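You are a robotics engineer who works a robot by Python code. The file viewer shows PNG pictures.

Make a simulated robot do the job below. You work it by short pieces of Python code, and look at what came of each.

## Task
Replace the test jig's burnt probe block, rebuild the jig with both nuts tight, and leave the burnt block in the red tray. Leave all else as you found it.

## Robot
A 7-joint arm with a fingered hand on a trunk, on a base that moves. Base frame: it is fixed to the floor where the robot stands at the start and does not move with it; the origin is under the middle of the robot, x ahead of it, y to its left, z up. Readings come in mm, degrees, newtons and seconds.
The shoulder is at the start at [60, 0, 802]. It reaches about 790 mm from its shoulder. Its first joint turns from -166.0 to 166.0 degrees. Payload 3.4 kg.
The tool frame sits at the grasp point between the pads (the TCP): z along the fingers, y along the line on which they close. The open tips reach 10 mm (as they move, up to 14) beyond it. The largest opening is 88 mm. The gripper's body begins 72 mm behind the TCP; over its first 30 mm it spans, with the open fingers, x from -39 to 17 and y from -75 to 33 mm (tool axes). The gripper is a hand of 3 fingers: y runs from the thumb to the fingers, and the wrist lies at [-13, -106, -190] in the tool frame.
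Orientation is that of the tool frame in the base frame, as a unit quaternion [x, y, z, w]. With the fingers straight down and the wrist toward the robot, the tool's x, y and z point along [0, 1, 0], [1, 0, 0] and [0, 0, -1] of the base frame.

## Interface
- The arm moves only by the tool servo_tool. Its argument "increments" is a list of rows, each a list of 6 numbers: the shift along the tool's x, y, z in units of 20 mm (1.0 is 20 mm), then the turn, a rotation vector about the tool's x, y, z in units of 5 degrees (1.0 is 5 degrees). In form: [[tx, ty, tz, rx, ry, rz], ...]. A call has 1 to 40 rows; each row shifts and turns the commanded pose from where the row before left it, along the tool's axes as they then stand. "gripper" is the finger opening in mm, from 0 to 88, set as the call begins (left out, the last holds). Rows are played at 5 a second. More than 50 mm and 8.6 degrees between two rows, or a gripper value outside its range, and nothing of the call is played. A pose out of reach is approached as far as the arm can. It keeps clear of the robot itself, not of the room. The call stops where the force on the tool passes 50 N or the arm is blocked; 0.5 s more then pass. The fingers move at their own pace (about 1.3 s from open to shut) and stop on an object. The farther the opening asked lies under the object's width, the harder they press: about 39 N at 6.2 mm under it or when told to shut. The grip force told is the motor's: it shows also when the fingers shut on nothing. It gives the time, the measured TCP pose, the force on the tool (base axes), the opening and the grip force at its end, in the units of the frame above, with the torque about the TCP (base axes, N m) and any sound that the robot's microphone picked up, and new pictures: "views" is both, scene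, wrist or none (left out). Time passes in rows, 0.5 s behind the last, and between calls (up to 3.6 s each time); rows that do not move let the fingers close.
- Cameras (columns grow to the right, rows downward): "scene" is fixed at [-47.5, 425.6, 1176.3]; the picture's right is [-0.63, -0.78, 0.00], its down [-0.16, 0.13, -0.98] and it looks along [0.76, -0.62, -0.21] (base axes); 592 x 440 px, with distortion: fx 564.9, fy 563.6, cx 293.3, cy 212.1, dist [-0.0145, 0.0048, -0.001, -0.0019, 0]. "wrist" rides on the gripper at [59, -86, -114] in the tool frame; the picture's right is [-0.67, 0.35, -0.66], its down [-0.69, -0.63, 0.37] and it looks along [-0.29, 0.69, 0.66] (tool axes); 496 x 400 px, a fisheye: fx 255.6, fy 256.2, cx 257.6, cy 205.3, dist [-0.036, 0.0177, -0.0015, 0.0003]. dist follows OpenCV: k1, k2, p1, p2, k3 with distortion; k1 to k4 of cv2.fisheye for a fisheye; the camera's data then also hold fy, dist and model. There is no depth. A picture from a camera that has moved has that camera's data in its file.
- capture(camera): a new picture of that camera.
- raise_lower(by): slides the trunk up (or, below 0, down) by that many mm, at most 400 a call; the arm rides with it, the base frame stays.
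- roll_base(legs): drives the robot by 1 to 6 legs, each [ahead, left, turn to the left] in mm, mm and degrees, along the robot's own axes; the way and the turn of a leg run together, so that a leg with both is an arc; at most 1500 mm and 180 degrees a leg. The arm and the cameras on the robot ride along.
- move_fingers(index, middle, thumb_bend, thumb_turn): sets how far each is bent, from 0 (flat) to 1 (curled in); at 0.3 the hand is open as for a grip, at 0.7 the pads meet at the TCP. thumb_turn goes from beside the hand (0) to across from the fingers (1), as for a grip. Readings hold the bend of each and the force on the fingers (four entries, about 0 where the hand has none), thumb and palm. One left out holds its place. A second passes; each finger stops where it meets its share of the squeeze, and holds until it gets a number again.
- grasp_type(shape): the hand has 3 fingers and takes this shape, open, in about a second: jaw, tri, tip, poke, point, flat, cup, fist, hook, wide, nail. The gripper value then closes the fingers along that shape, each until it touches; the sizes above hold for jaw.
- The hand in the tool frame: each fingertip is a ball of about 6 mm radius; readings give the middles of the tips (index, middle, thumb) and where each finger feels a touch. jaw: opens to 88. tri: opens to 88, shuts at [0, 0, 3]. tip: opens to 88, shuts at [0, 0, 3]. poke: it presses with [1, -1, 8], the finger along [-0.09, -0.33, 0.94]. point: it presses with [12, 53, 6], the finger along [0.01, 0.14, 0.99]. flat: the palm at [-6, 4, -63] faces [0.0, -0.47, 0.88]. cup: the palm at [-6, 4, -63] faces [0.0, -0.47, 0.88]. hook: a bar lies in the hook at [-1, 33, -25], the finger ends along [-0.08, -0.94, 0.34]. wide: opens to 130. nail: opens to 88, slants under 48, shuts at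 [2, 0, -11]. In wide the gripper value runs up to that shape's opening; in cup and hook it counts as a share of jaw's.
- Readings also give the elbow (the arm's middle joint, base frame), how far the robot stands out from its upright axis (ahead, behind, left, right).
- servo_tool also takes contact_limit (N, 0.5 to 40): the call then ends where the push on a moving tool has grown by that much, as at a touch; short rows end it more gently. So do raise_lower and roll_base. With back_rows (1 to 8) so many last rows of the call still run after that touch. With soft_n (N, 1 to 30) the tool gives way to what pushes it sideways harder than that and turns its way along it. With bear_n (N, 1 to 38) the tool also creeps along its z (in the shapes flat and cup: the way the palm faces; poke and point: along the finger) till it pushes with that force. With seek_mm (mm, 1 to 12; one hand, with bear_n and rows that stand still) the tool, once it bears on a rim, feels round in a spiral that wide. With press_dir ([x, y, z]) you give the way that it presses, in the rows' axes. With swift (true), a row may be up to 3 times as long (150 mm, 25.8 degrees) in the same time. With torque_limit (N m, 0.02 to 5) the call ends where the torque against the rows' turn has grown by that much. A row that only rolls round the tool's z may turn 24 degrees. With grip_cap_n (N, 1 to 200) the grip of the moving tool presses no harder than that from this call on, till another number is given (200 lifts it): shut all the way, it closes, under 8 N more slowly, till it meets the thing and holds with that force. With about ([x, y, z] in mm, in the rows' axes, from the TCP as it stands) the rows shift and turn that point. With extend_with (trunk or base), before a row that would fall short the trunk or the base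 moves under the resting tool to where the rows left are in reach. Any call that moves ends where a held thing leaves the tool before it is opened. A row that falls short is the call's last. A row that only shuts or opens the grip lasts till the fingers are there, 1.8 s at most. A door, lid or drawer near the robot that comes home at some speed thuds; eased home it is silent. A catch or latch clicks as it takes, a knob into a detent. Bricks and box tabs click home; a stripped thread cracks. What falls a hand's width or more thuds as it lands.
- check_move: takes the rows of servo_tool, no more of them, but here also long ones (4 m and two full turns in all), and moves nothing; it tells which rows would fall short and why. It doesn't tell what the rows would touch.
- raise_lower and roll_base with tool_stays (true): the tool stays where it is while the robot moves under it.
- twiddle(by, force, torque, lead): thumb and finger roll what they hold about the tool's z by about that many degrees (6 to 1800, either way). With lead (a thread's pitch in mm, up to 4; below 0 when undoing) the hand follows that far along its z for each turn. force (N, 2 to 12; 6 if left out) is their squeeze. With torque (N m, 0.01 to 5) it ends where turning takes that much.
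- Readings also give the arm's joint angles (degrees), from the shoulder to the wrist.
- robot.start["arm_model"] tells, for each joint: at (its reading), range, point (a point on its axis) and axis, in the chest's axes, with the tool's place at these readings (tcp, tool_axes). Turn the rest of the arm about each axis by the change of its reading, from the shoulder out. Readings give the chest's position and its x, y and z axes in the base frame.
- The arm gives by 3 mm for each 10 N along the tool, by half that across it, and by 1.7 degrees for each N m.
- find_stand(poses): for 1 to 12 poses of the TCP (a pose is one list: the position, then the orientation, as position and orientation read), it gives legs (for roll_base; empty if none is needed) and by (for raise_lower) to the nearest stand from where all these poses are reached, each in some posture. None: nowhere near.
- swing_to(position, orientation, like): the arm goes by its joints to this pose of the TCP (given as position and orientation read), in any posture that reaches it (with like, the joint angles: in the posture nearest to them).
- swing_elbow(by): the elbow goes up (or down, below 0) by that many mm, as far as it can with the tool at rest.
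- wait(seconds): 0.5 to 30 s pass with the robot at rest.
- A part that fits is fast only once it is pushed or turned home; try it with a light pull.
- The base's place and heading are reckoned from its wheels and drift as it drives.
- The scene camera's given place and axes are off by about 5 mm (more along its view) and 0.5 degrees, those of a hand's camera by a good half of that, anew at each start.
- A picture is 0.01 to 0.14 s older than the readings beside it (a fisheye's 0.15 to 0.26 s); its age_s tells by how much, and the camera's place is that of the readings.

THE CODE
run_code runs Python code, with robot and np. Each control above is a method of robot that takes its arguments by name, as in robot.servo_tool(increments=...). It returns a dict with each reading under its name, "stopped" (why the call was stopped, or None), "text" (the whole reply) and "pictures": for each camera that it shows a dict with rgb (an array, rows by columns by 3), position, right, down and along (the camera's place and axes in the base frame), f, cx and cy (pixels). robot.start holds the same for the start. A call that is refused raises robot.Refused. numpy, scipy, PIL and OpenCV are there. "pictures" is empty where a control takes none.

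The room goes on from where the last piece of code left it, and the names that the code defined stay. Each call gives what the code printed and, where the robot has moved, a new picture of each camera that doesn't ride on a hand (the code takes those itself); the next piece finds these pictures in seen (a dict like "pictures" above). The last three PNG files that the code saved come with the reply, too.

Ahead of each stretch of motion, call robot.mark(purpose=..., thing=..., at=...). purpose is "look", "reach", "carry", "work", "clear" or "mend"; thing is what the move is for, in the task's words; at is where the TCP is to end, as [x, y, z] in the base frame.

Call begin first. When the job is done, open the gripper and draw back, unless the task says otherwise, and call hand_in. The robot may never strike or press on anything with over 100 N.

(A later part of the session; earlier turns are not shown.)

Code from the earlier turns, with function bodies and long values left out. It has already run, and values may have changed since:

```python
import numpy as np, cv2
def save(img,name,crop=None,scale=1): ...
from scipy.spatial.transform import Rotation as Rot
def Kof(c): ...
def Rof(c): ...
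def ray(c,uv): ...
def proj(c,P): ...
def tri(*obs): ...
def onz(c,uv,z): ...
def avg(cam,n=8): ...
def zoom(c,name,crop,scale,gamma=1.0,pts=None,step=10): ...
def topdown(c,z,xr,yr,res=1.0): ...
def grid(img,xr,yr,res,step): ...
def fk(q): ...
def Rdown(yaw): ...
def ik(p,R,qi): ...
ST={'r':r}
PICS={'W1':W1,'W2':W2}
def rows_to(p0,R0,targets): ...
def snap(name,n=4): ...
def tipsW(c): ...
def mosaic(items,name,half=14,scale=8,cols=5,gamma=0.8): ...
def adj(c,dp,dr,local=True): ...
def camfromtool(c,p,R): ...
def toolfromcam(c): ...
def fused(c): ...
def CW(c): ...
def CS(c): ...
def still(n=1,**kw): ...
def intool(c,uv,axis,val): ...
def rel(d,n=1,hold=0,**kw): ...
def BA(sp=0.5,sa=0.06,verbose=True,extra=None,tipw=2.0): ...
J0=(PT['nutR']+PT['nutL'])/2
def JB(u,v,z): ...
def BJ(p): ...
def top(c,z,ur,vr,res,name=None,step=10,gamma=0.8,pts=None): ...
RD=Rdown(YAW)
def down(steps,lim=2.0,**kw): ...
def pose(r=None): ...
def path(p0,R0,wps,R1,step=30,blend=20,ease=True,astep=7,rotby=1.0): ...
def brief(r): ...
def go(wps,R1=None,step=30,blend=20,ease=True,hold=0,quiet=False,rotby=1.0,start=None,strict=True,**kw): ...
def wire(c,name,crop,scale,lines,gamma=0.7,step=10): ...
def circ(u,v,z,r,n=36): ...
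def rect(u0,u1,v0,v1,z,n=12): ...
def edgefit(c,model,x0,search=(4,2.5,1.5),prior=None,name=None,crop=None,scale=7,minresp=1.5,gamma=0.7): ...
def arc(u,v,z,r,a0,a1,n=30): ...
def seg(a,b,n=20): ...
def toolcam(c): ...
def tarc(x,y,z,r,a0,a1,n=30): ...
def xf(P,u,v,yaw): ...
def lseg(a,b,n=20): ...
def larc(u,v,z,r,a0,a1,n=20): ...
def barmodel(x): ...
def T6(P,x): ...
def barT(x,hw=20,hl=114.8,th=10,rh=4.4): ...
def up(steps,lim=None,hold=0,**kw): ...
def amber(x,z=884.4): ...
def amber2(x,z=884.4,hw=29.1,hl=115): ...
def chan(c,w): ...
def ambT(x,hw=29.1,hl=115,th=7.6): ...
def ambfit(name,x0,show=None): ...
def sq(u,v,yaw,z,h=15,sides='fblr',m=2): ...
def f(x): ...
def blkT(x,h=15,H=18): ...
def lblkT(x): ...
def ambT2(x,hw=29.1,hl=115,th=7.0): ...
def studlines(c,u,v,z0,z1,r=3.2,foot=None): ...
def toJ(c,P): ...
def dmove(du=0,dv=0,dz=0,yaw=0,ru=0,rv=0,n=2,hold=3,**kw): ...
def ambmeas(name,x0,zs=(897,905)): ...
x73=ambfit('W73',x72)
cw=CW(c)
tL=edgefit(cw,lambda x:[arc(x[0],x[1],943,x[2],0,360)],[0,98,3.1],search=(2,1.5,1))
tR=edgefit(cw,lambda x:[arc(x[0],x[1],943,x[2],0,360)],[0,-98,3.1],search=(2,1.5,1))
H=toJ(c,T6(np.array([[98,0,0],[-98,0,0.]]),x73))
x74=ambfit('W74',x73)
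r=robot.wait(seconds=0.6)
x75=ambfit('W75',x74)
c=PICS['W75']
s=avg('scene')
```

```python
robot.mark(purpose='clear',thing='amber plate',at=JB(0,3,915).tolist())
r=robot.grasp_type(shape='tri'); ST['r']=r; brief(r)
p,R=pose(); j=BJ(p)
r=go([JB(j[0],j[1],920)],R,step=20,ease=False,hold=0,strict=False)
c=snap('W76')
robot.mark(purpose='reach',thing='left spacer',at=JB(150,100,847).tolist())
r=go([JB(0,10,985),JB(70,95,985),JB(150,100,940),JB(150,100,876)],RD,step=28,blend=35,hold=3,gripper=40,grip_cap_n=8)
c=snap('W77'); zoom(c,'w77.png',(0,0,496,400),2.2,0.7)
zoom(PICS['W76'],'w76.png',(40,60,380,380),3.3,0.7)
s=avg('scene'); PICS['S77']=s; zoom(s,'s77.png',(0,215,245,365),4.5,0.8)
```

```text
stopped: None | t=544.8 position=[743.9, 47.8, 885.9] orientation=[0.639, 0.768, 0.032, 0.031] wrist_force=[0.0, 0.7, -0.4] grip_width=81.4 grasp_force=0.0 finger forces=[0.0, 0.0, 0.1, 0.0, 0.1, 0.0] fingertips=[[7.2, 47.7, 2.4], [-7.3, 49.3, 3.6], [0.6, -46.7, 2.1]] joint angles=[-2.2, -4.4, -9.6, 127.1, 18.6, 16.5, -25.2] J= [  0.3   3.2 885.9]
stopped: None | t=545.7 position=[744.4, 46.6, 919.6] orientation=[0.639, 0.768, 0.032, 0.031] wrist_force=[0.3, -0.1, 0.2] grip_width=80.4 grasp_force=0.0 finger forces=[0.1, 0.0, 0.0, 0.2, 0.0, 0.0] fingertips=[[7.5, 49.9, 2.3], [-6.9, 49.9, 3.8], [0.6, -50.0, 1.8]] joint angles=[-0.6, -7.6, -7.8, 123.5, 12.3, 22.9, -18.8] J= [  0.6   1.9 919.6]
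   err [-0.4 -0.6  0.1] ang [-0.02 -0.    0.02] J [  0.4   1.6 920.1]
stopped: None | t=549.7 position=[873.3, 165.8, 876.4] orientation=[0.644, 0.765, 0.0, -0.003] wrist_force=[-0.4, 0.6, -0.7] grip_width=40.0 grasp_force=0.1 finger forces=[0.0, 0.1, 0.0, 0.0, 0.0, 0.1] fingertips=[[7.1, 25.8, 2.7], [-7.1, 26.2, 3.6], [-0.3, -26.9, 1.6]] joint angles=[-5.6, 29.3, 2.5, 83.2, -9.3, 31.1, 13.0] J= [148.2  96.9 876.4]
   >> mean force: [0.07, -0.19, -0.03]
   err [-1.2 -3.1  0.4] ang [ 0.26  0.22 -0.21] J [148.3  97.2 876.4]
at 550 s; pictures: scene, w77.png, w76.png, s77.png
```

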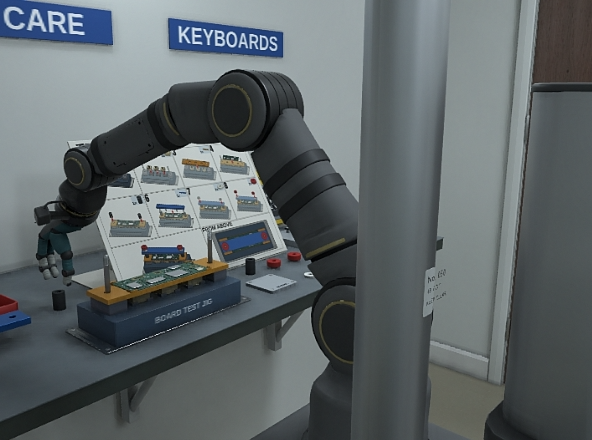

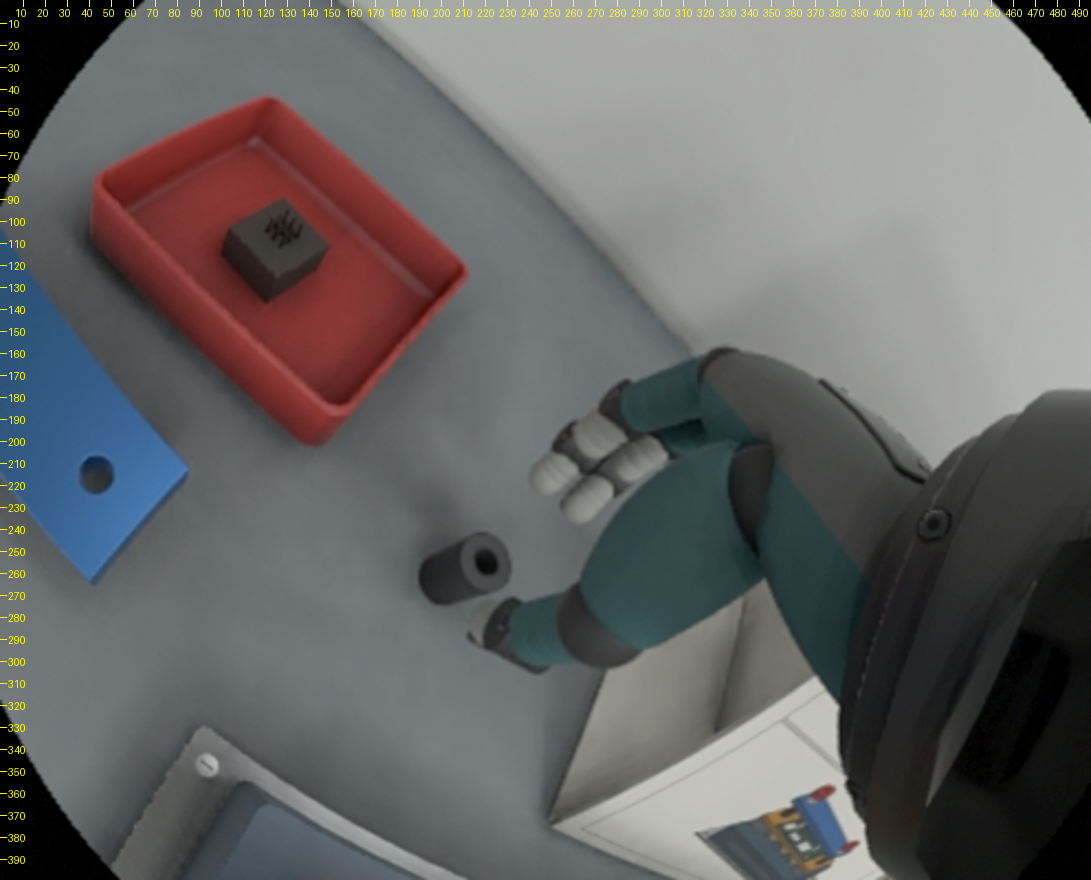

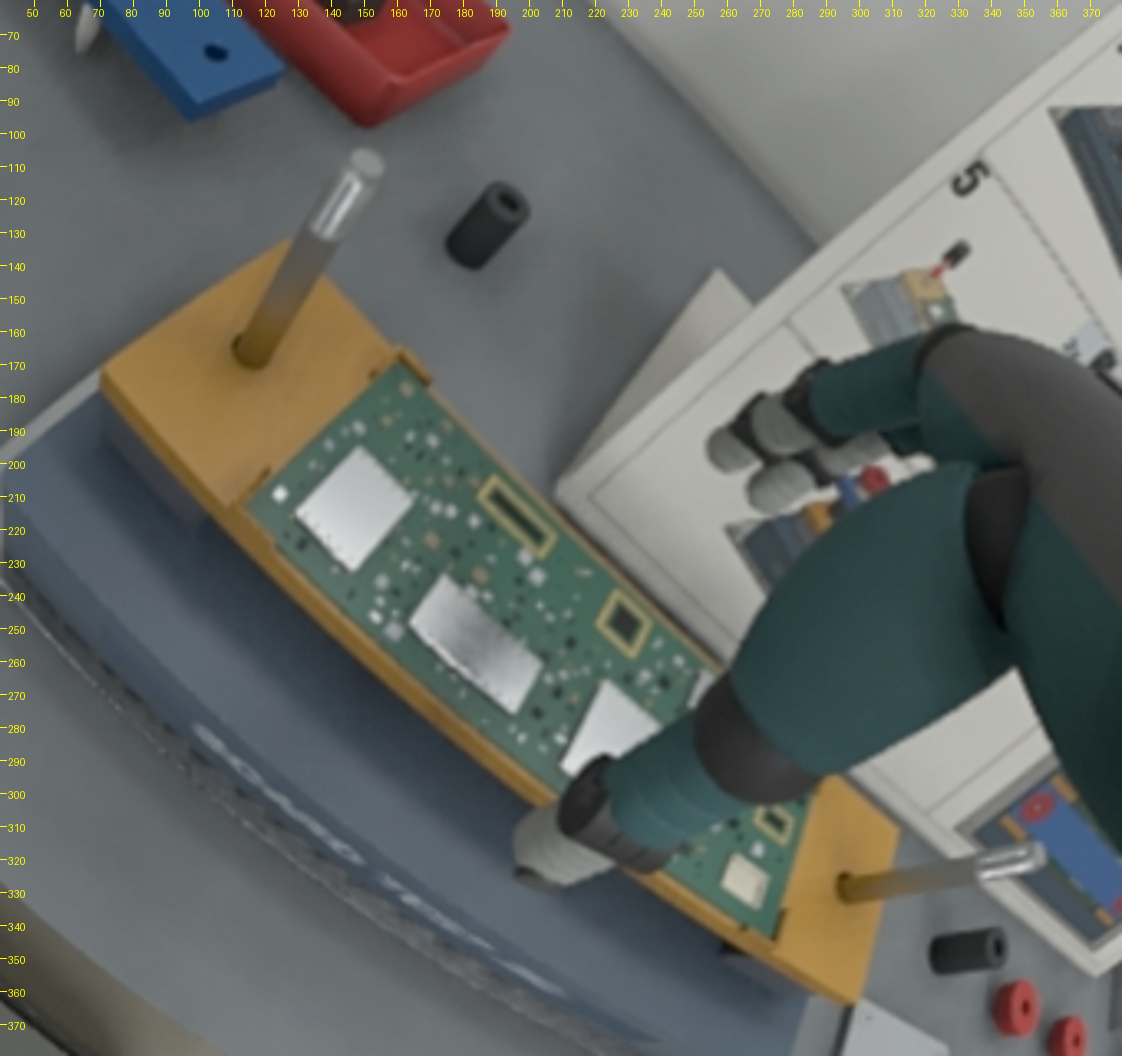

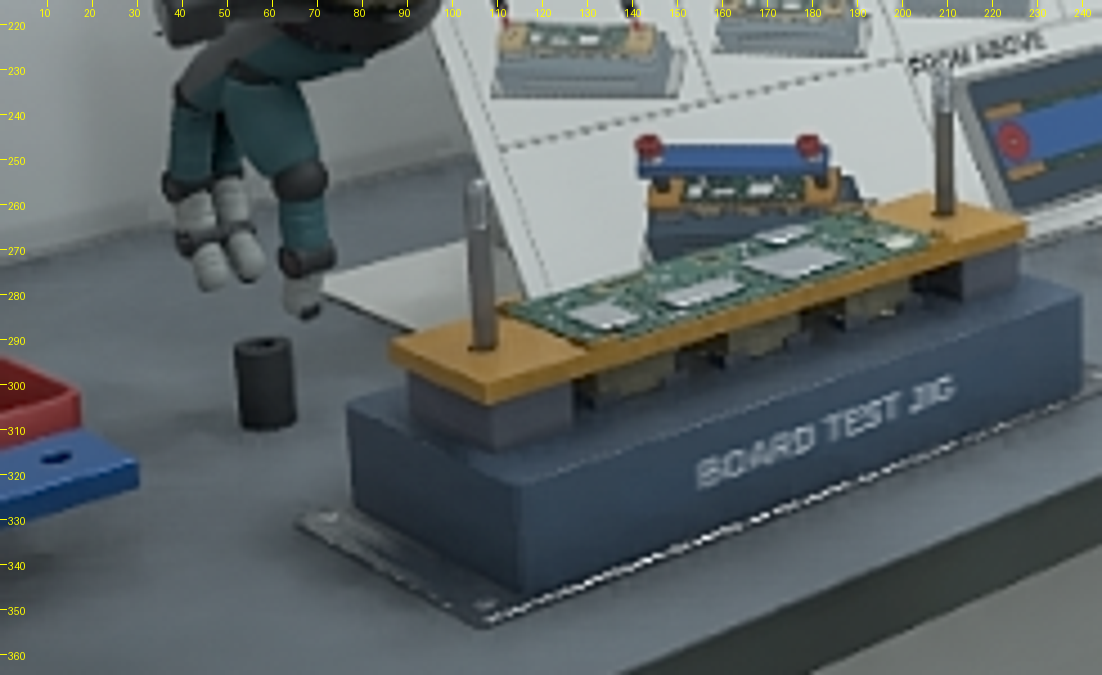

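```python
S0=PICS['S']
zoom(S0,'a.png',(70,225,245,335),6.5,0.8); zoom(PICS['S77'],'b.png',(70,225,245,335),6.5,0.8)
def cyl(c,u,v,z0,z1,r,rh=None,top=(0,360),nb=14):
    P=JB(u,v,0); d=P[:2]-np.array(c['position'])[:2]; d/=np.linalg.norm(d); n=np.array([-d[1],d[0]])
    L=[lseg(np.r_[P[:2]+s*r*n,z0+2],np.r_[P[:2]+s*r*n,z1-2],12) for s in (1,-1)] if z1-z0>8 else []
    a0=np.arctan2(-d[1],-d[0])
    a=a0+np.radians(np.linspace(-75,75,nb)); L.append(np.c_[P[0]+r*np.cos(a),P[1]+r*np.sin(a),np.full(nb,z0)])
    a=a0+np.pi+np.radians(np.linspace(-80,80,nb)); L.append(np.c_[P[0]+r*np.cos(a),P[1]+r*np.sin(a),np.full(nb,z1)])
    if rh: L.append(arc(u,v,z1,rh,0,360,20))
    return L
c=PICS['W77']; cw=CW(c)
x=edgefit(cw,lambda x:cyl(cw,x[0],x[1],x[2],x[2]+30,x[3],x[4]),[150,100,819.7,10,4.4],prior=[5,5,0.5,1,1],name='c.png')
print(BJ(fused(c)[0]))
xs=x
```

```text
fit [149.86  98.27 819.37   9.75   4.3 ] n 72 / 72 med 0.11
[148.3  97.2 876.4]
at 550 s; pictures: a.png, b.png, c.png
```

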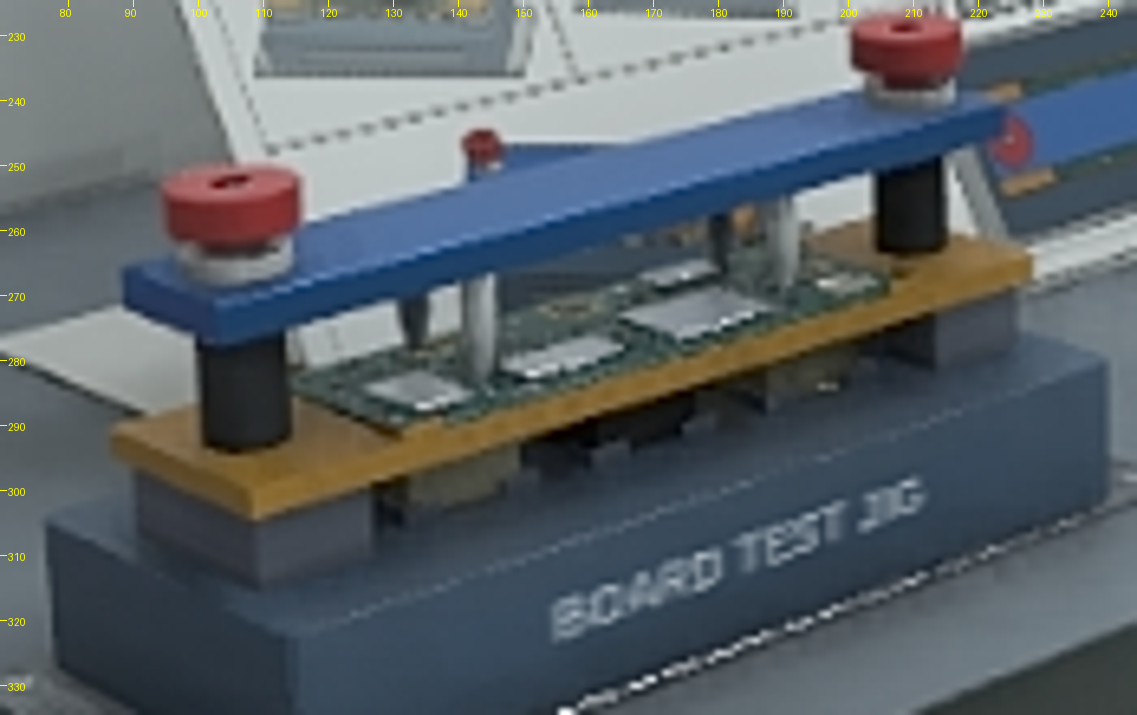

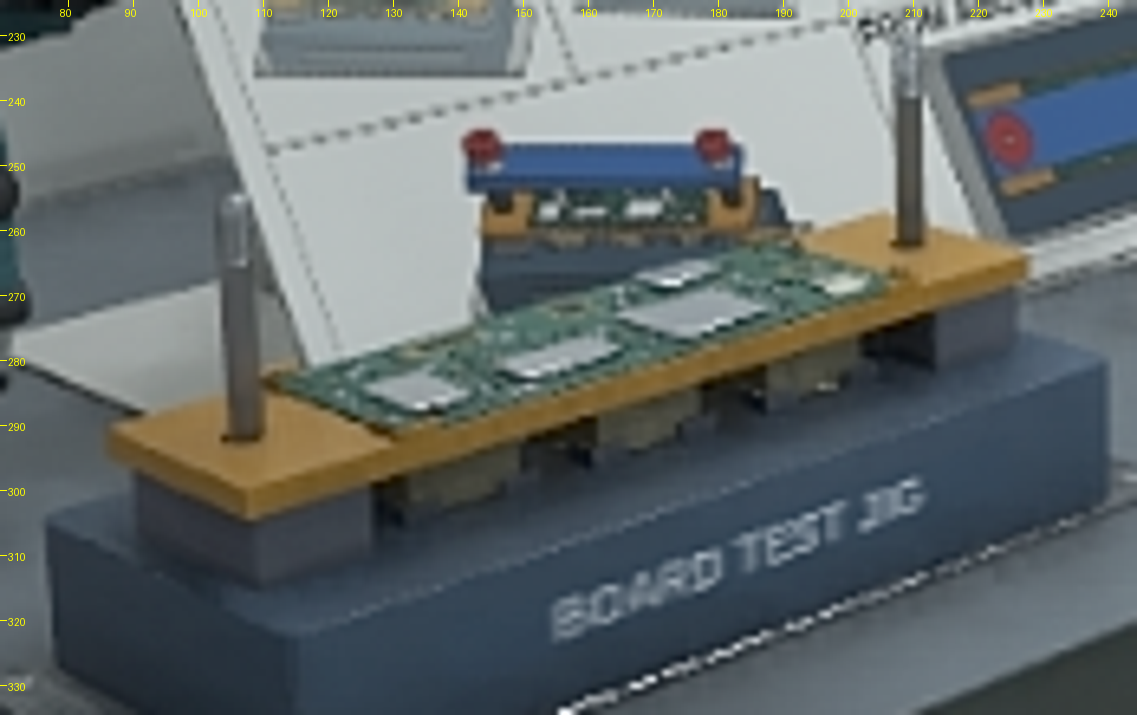

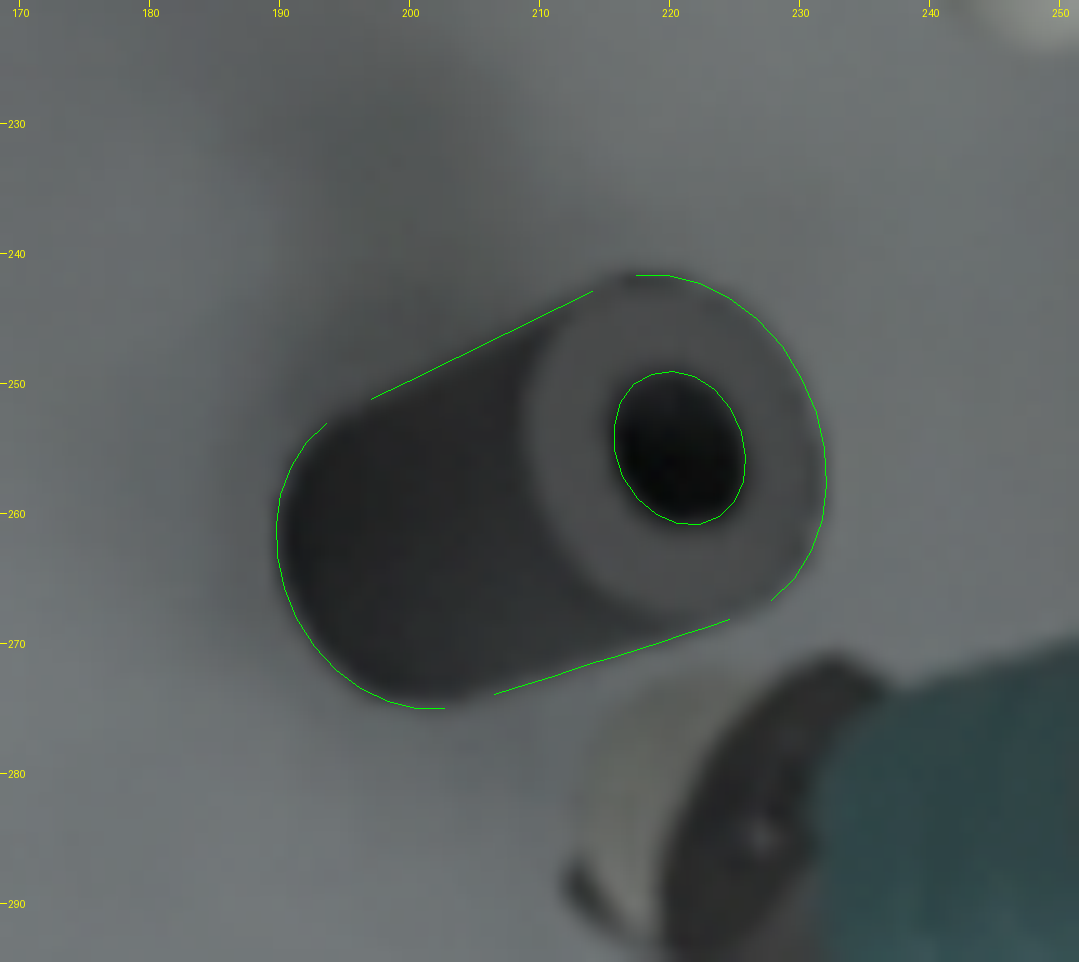

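```python
p,R=pose()
r=go([JB(149.9,98.8,862),JB(149.9,99.0,846.3)],RD,step=10,hold=1)
r=still(4,gripper=0,grip_cap_n=8)
c=snap('W78'); zoom(c,'w78.png',(170,190,320,320),7,0.7)
```

```text
stopped: None | t=552.0 position=[874.9, 172.2, 846.9] orientation=[0.641, 0.768, 0.001, 0.001] wrist_force=[-0.9, 0.9, -0.3] grip_width=40.0 grasp_force=0.0 finger forces=[0.0, 0.0, 0.0, 0.0, 0.0, 0.1] fingertips=[[7.1, 25.8, 2.7], [-7.1, 26.2, 3.6], [-0.3, -26.9, 1.6]] joint angles=[-6.5, 32.0, 1.6, 84.6, -10.4, 26.7, 14.0] J= [150.9 102.9 846.9]
   err [0.9 3.1 1.3] ang [ 0.01 -0.17  0.28] J [151.4 101.9 847.6]
stopped: None | t=554.1 position=[874.8, 172.1, 846.7] orientation=[0.641, 0.768, 0.0, 0.001] wrist_force=[-0.1, -0.1, -0.4] grip_width=12.0 grasp_force=5.1 finger forces=[3.8, 1.5, 0.1, 0.0, 5.3, 0.1] fingertips=[[6.5, 10.6, 3.1], [-6.8, 10.7, 3.5], [0.5, -15.2, 2.3]] joint angles=[-6.5, 32.0, 1.6, 84.6, -10.4, 26.8, 14.0] J= [150.8 102.8 846.7]
   >> mean force: [-0.25, -0.05, 0.26]
   >> touch: [[6.5, 7.0, 3.1], [-5.0, 7.5, 3.3], [1.2, -11.1, 3.7]]
at 554 s; pictures: scene, w78.png
```

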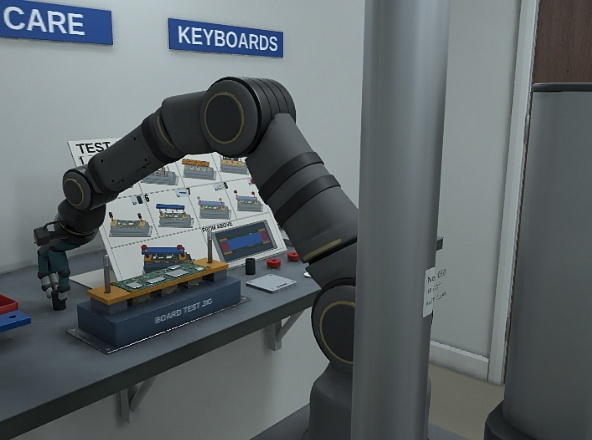

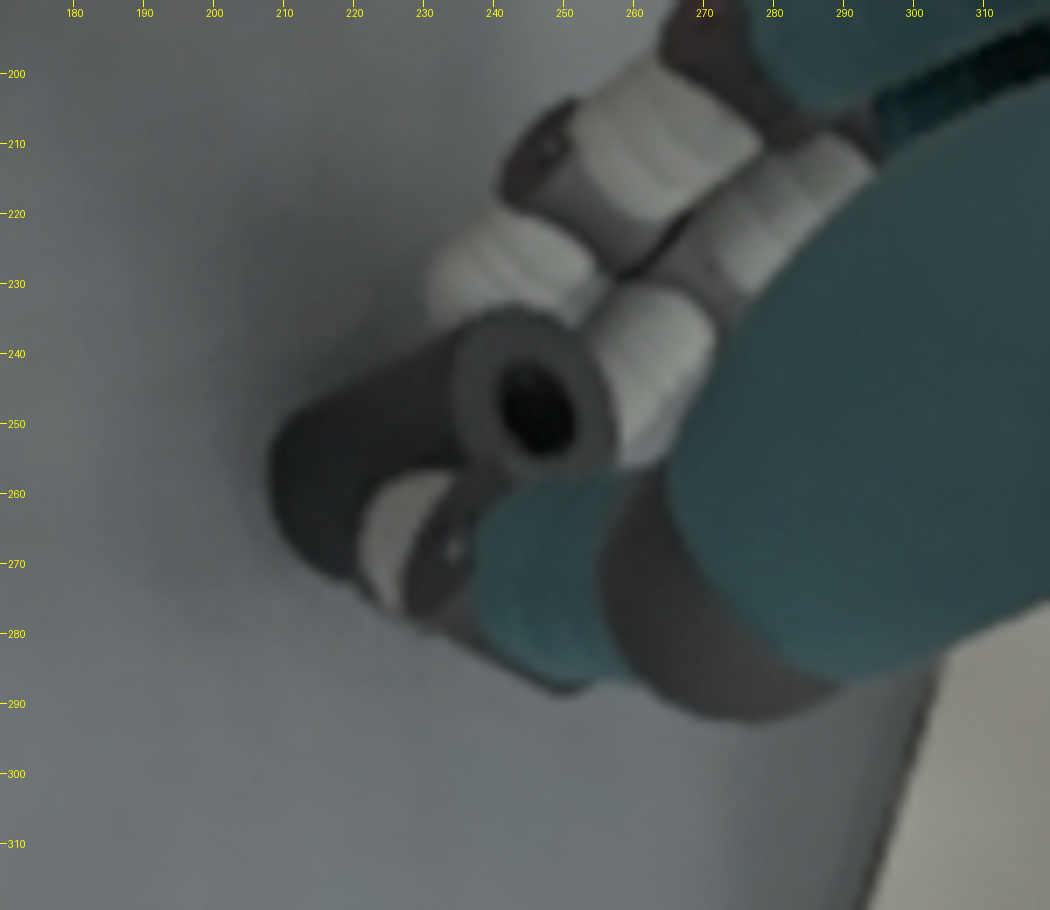

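```python
def cylT(tc,x,h=30,r=9.8,rh=4.3,topa=(-80,60),bota=(-75,60),sides=(1,)):
    # x: top centre xyz in tool, tilt rx, ry
    Rm=Rot.from_rotvec(np.radians([x[3],x[4],0])).as_matrix(); o=np.array(x[:3])
    cp=Rm.T@(np.array(tc['position'])-o); a0=np.degrees(np.arctan2(cp[1],cp[0]))
    L=[tarc(0,0,0,rh,0,360,24),tarc(0,0,0,r,a0+180+topa[0],a0+180+topa[1],14),tarc(0,0,h,r,a0+bota[0],a0+bota[1],14)]
    for s in sides:
        a=np.radians(a0+s*85); L.append(lseg((r*np.cos(a),r*np.sin(a),2),(r*np.cos(a),r*np.sin(a),h-2),14))
    return [P@Rm.T+o for P in L]
c=PICS['W78']; tc=toolcam(c)
xs78=edgefit(tc,lambda x:cylT(tc,x,topa=(-90,50),bota=(-40,80)),[0,-1,-2.8,0,0],prior=[3,3,1,4,4],name='a.png')
def cylends(x,h=30):
    Rm=Rot.from_rotvec(np.radians([x[3],x[4],0])).as_matrix(); return np.array([x[:3],np.array(x[:3])+Rm[:,2]*h])
print(cylends(xs78), toJ(c,cylends(xs78)))
```

```text
fit [ 0.04 -0.43 -1.8   2.15 -1.19] n 66 / 66 med 0.11
[[ 0.0374751  -0.42608213 -1.79722558]
 [-0.58444359 -1.55346114 28.17513224]] [[150.81 101.79 849.21]
 [149.73 101.13 819.23]]
at 554 s; pictures: a.png
```

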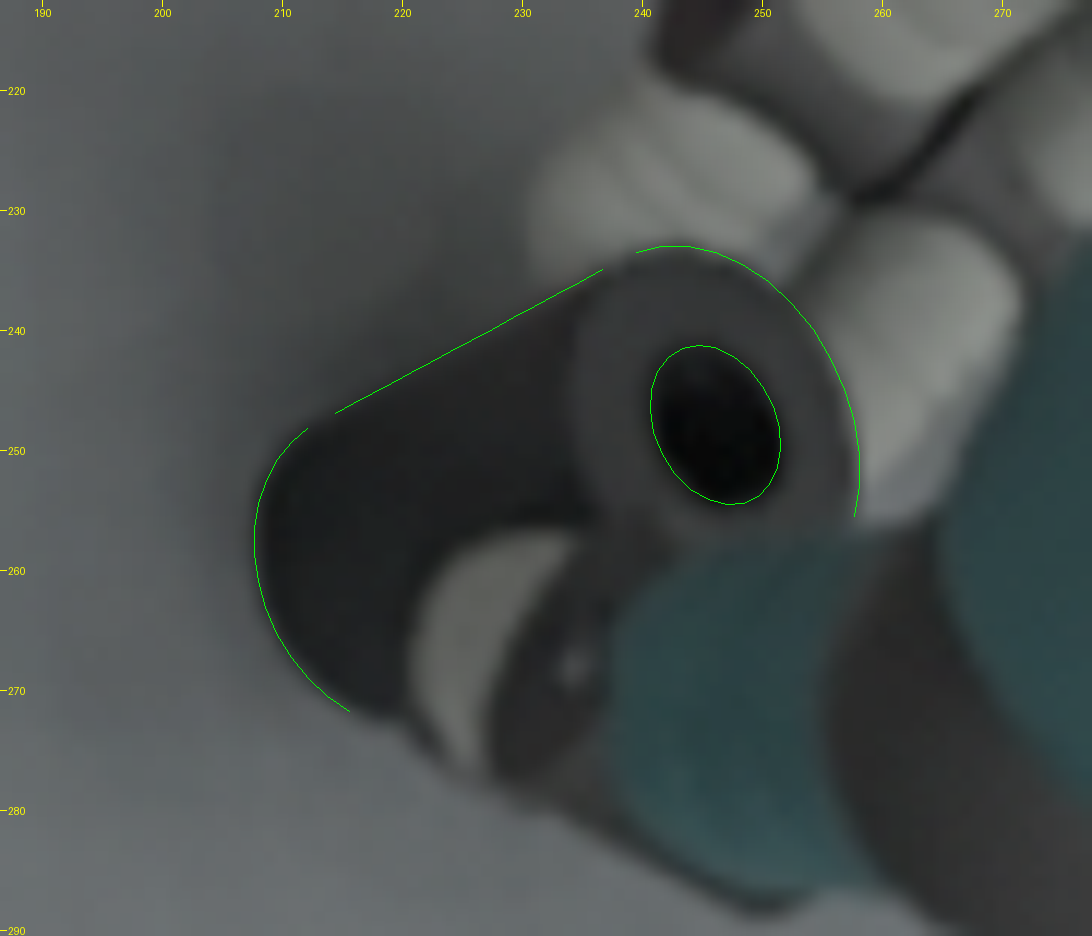

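```python
robot.mark(purpose='carry',thing='left spacer',at=JB(0,98,912).tolist())
r=go([JB(149,101,900),JB(110,100,1000),JB(1.2,98.5,1003),JB(1.2,98.5,991)],RD,step=26,blend=40,hold=4)
c=snap('W79'); zoom(c,'w79.png',(140,200,300,330),7,0.7)
tc=toolcam(c); cw=CW(c)
xs79=edgefit(tc,lambda x:cylT(tc,x,topa=(-90,50),bota=(-40,80)),xs78,prior=[3,3,0.5,4,4],name='a.png')
print(toJ(c,cylends(xs79)))
```

```text
stopped: None | t=557.8 position=[728.1, 142.9, 991.7] orientation=[0.644, 0.765, 0.002, -0.001] wrist_force=[0.6, -0.7, -0.5] grip_width=11.9 grasp_force=5.5 finger forces=[4.1, 1.6, 0.1, 0.0, 5.5, 0.0] fingertips=[[7.2, 10.4, 4.1], [-7.0, 10.0, 3.2], [0.9, -14.8, 4.0]] joint angles=[-5.8, -7.3, 4.4, 108.1, -7.2, 42.7, 13.3] J= [  1.3  99.6 991.7]
   >> mean force: [0.19, 0.09, -0.02]
   >> touch: [[6.7, 7.0, 4.6], [-5.6, 6.1, 2.9], [1.8, -10.7, 2.4]]
   err [0.3 0.8 0.5] ang [ 0.24 -0.02 -0.21] J [  1.6  99.3 991.5]
   fit [ 1.21 -1.65 -3.15  0.66 -2.62] n 66 / 66 med 0.18
[[ -0.06 100.46 994.63]
 [ -0.38  99.21 964.66]]
at 558 s; pictures: scene, w79.png, a.png
```

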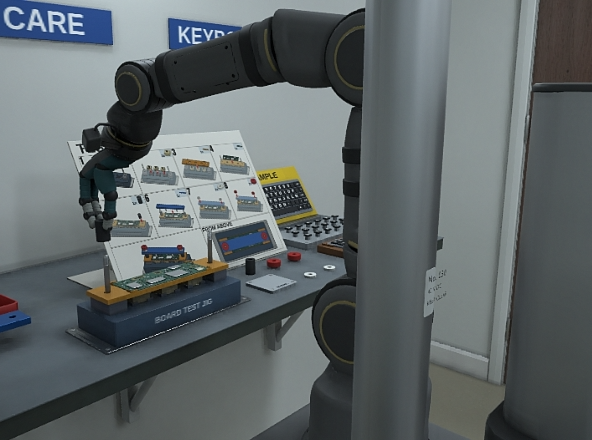

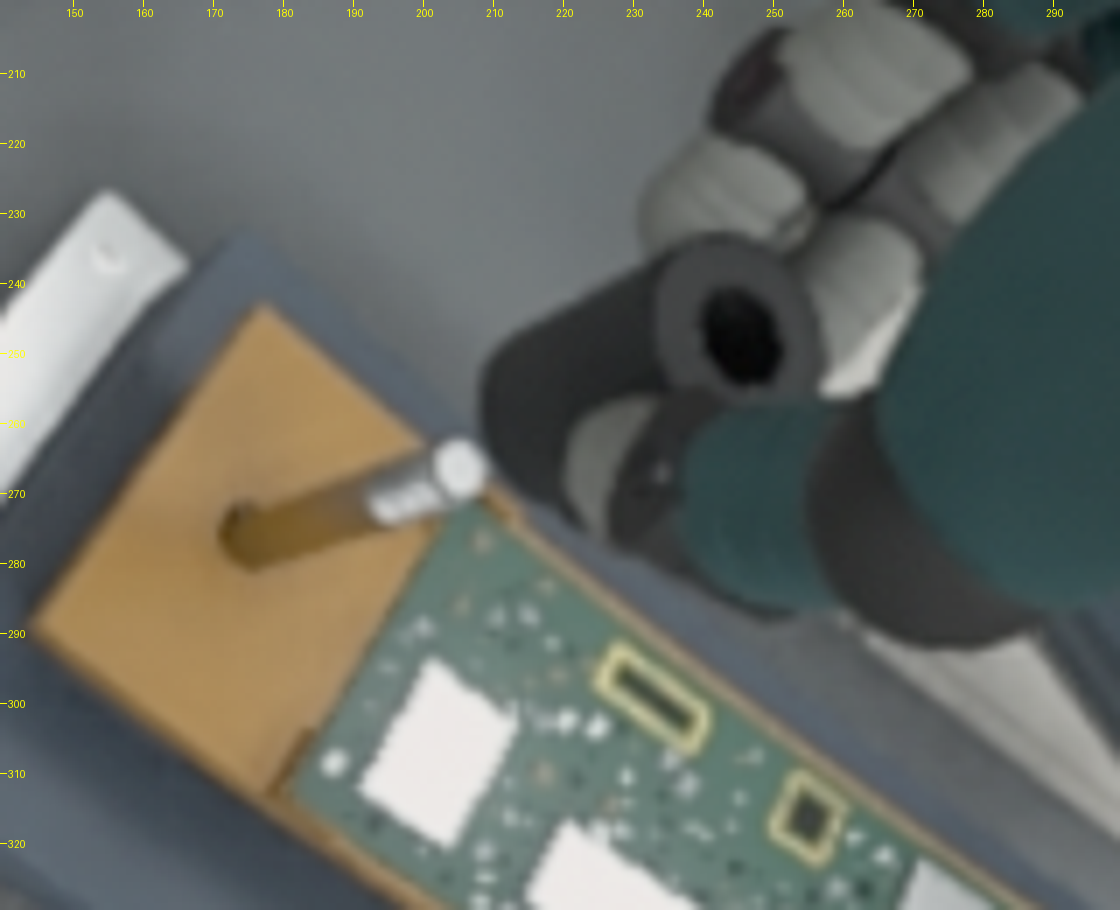

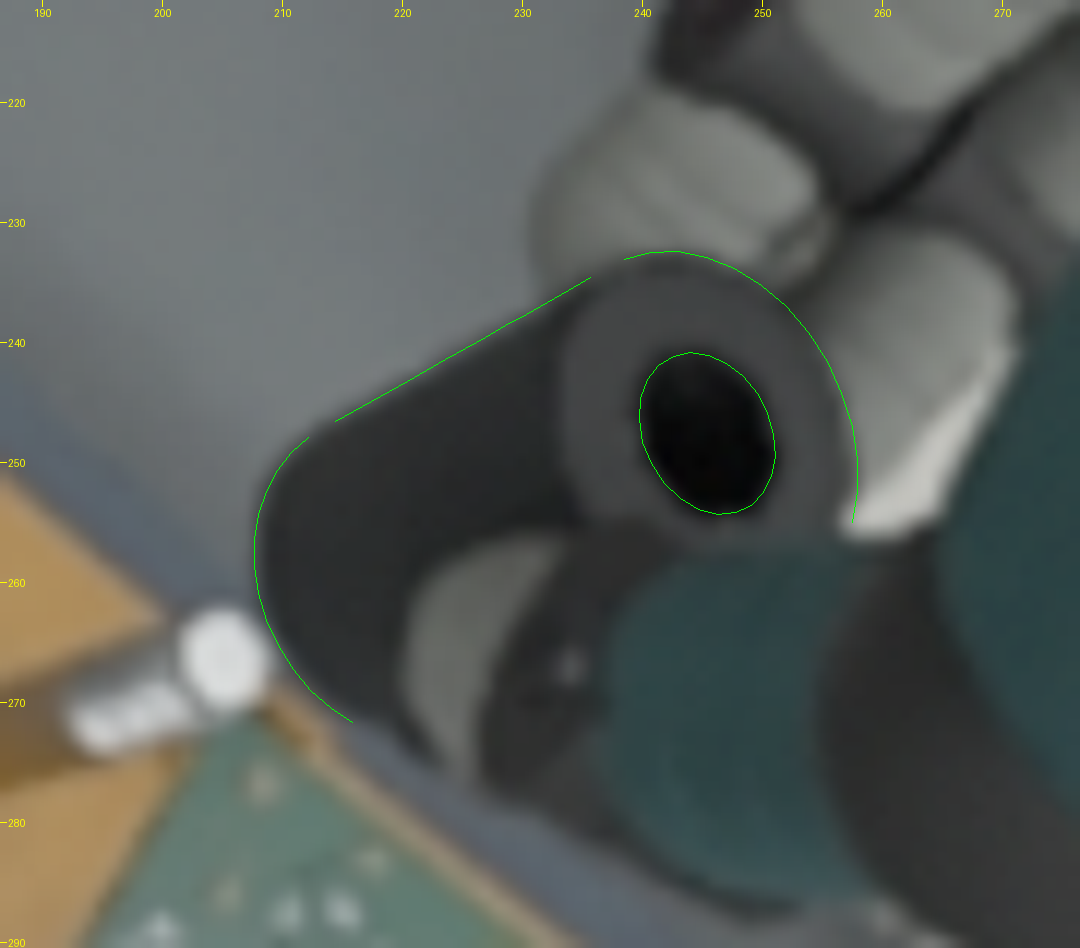

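```python
def spmeas(name,v0,zt=-2.3,x0=None,show=True):
    c=PICS[name]; tc=toolcam(c); cw=CW(c)
    x0=np.array(x0 if x0 is not None else [0.5,-1,zt,0,0.]); x0[2]=zt
    x=edgefit(tc,lambda x:cylT(tc,x,topa=(-90,40),bota=(-30,80)),x0,prior=[3,3,0.02,4,4])
    E=toJ(c,cylends(x)); print('spacer top/bottom',E.tolist())
    t=edgefit(cw,lambda x:[arc(x[0],x[1],943,x[2],0,360)],[0,v0,3.0],search=(4,2.5,1.5,1))
    print('bottom-stud',(E[1,:2]-t[:2]).round(2),'top-stud',(E[0,:2]-t[:2]).round(2),'gap',E[1,2]-943,'TCP',BJ(fused(c)[0]))
    p,R=fused(c)
    if show: wire(cw,'a.png',(180,215,275,290),11,[arc(t[0],t[1],943,t[2],0,360)]+[P@R.T+p for P in cylT(tc,x,topa=(-90,40),bota=(-30,80))])
    return x,E,t
xs79,E,t=spmeas('W79',98)
s=avg('scene'); zoom(s,'b.png',(85,215,125,275),16,0.8)
```

```text
fit [ 0.82 -0.95 -2.3   1.22 -2.33] n 65 / 66 med 0.17
spacer top/bottom [[0.64, 100.07, 993.78], [0.03, 98.97, 963.81]]
   fit [-0.58 98.32  3.13] n 30 / 30 med 0.1
bottom-stud [0.61 0.65] top-stud [1.22 1.75] gap 20.809999999999945 TCP [  1.6  99.3 991.5]
at 558 s; pictures: a.png, b.png
```

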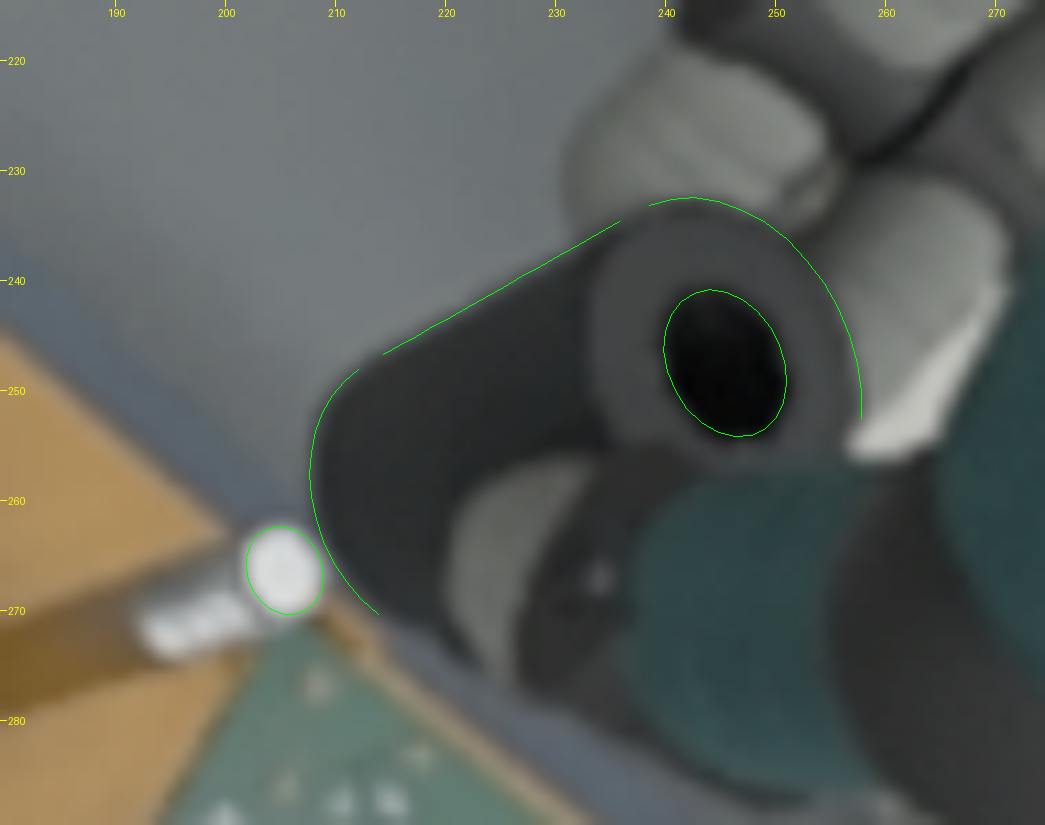

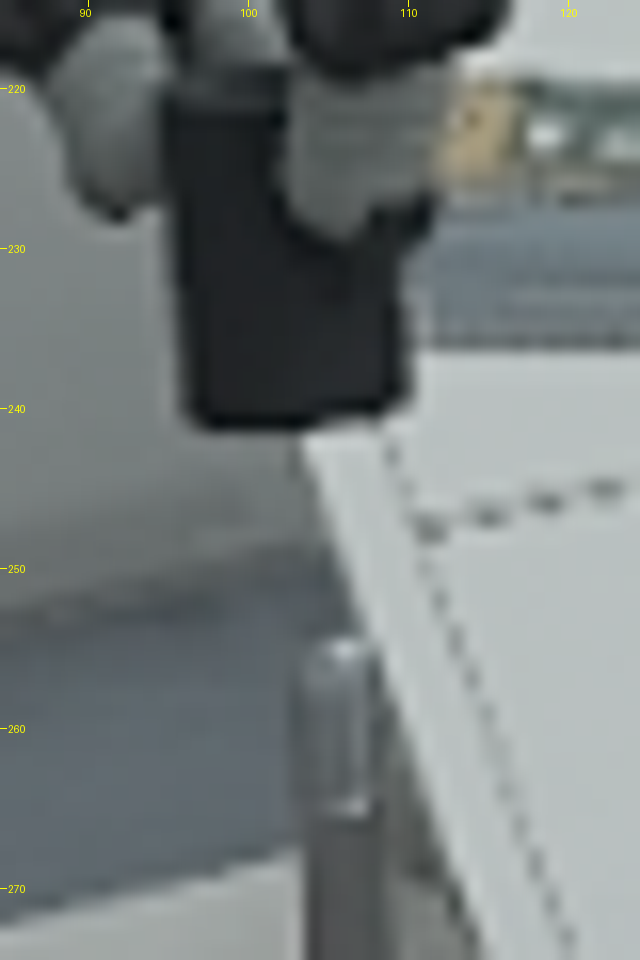

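```python
dmove(-1.4,-1.8,-17,ru=1.9,rv=-1.1,n=4,hold=3)
def scene_lat(v0,zb,ztop=941,name='b.png',r=9.8,zs=None):
    s=avg('scene'); cs=CS(s); PICS['Slast']=s
    P=JB(0,v0,0); d=P[:2]-np.array(cs['position'])[:2]; d/=np.linalg.norm(d); n=np.array([d[1],-d[0]])
    def sides(o,r,z0,z1): return [lseg(np.r_[P[:2]+(o+s*r)*n,z0],np.r_[P[:2]+(o+s*r)*n,z1],14) for s in (1,-1)]
    a=edgefit(cs,lambda x:sides(x[0],x[1],zb+2,zb+12),[0,r],search=(2.5,1.5,1))
    zs=zs or (895,925)
    b=edgefit(cs,lambda x:sides(x[0],x[1],zs[0],zs[1]),[0,3.75],search=(2,1.5,1))
    nj=(BJ(np.r_[J0[:2]+n*100,0])[:2]/100)
    print('scene: part-stud along',nj,'=',round(a[0]-b[0],2))
    uv=proj(cs,JB(0,v0,zb)); x0,y0=int(uv[0]),int(uv[1])
    wire(cs,name,(x0-22,y0-28,x0+22,y0+32),15,sides(a[0],a[1],zb+2,zb+12)+sides(b[0],b[1],*zs))
    return a[0]-b[0]
c=snap('W80'); tc=toolcam(c); cw=CW(c)
xs80=edgefit(tc,lambda x:cylT(tc,x,topa=(-90,40),bota=(-30,80)),xs79,prior=[3,3,0.02,4,4])
E=toJ(c,cylends(xs80)); print(E)
scene_lat(98,E[1,2])
def studfit(cw,v0,z0,z1,foot=None,name=None):
    return edgefit(cw,lambda x:studlines(cw,x[0],x[1],z0,z1,x[2],foot),[0,v0,3.75],search=(2.5,1.5,1),prior=[1,1,1],name=name)
print(studfit(CW(PICS['W79']),98,890,922), studfit(cw,98,890,922,name='a.png'))
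```

```text
stopped: None | t=559.5 position=[727.7, 139.2, 975.8] orientation=[0.643, 0.765, 0.02, -0.01] wrist_force=[-0.5, -0.7, -0.6] grip_width=11.9 grasp_force=5.4 finger forces=[4.2, 1.6, 0.1, 0.0, 5.6, 0.0] fingertips=[[7.2, 10.4, 4.1], [-7.0, 10.0, 3.2], [0.9, -14.8, 4.0]] joint angles=[-5.7, -8.3, 3.0, 112.6, -4.2, 37.9, 11.1] J= [  0.2  96.  975.8]
   >> mean force: [0.06, 0.06, -0.32]
   >> touch: [[6.7, 7.0, 3.3], [-5.5, 6.5, 3.6], [1.6, -10.5, 3.0]]
   fit [ 0.87 -0.99 -2.3   0.58 -2.57] n 66 / 66 med 0.12
[[ -0.66  96.09 977.52]
 [ -0.43  95.94 947.52]]
   fit [2.15 9.65] n 28 / 28 med 0.1
   fit [0.07 3.74] n 26 / 28 med 0.12
scene: part-stud along [-0.504 -0.864] = 2.09
   fit [-0.03 97.96  3.8 ] n 27 / 28 med 0.01
   fit [ 0.12 98.22  3.81] n 26 / 28 med 0.03
[-0.03017071 97.95796748  3.80180023] [ 0.11549156 98.22173015  3.81022844]
at 559 s; pictures: scene, b.png, a.png
```

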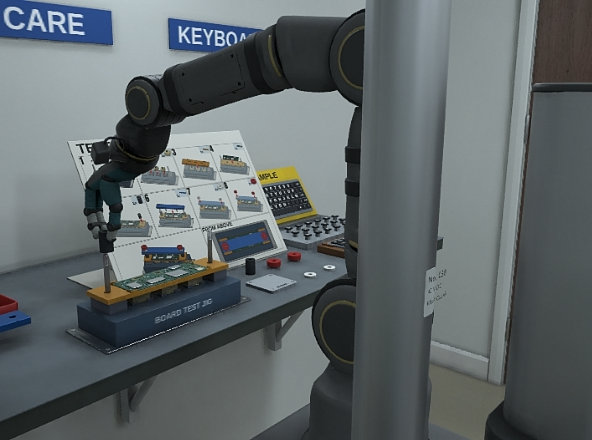

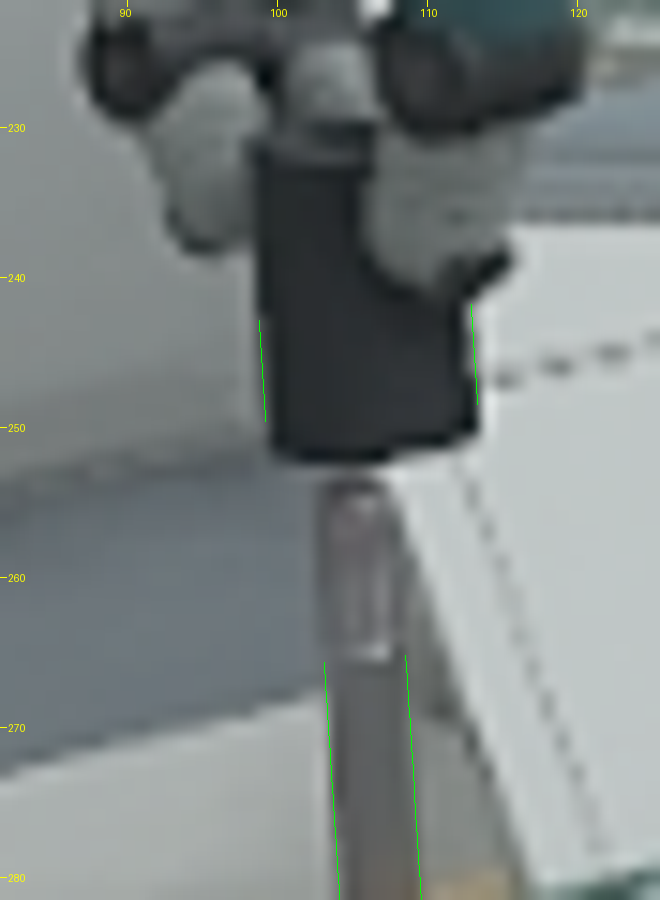

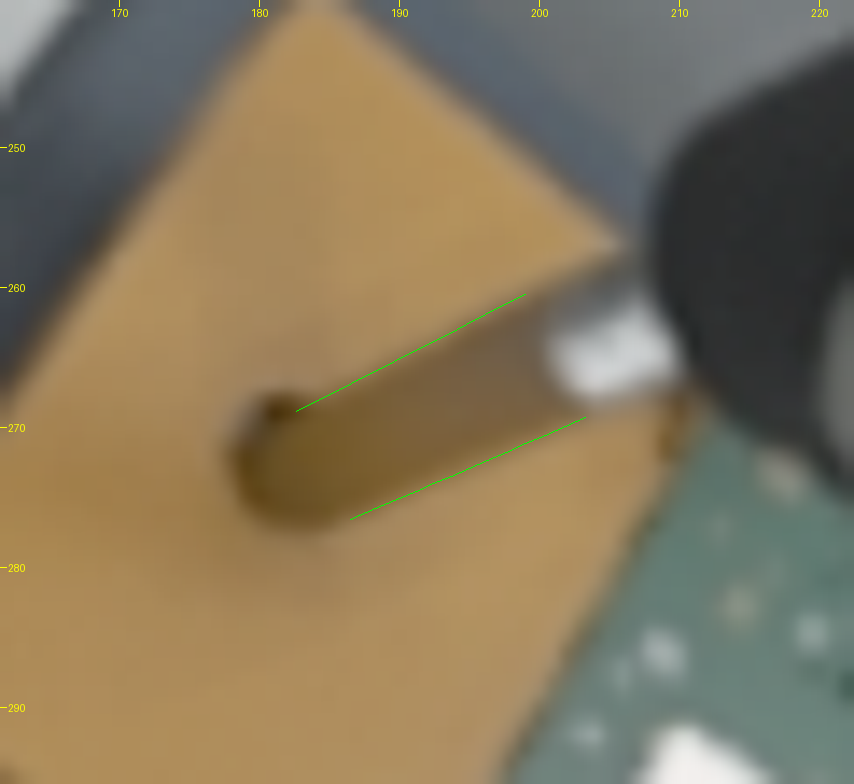

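```python
dmove(0.1,2.3,-1.5,n=2,hold=3)
def spchk(name,v0,x0):
    c=snap(name); tc=toolcam(c); cw=CW(c)
    x=edgefit(tc,lambda x:cylT(tc,x,topa=(-90,40),bota=(-30,80)),x0,prior=[3,3,0.02,4,4])
    E=toJ(c,cylends(x)); print(E.tolist())
    scene_lat(v0,E[1,2]); studfit(cw,v0,890,920); return x
xs81=spchk('W81',98,xs80)
```

```text
stopped: None | t=560.5 position=[727.0, 140.1, 973.6] orientation=[0.643, 0.765, 0.018, -0.01] wrist_force=[0.0, -0.6, -0.1] grip_width=11.9 grasp_force=5.9 finger forces=[4.0, 1.6, 0.0, 0.0, 5.6, 0.0] fingertips=[[7.2, 10.4, 4.1], [-7.0, 10.0, 3.2], [0.9, -14.8, 4.0]] joint angles=[-5.7, -8.1, 3.2, 112.6, -4.5, 37.7, 11.5] J= [ -0.3  97.  973.6]
   >> mean force: [0.19, -0.03, -0.27]
   >> touch: [[7.3, 7.1, 3.4], [-5.3, 6.9, 2.9], [1.9, -11.0, 2.5]]
   fit [ 0.85 -1.   -2.3   0.54 -2.53] n 66 / 66 med 0.1
[[-0.8, 97.32, 976.53], [-0.62, 97.15, 946.54]]
   fit [0.4  9.66] n 28 / 28 med 0.1
   fit [0.08 3.75] n 26 / 28 med 0.12
scene: part-stud along [-0.504 -0.864] = 0.32
   fit [-0.18 97.68  3.8 ] n 27 / 28 med 0.07
at 561 s; pictures: scene, b.png
```

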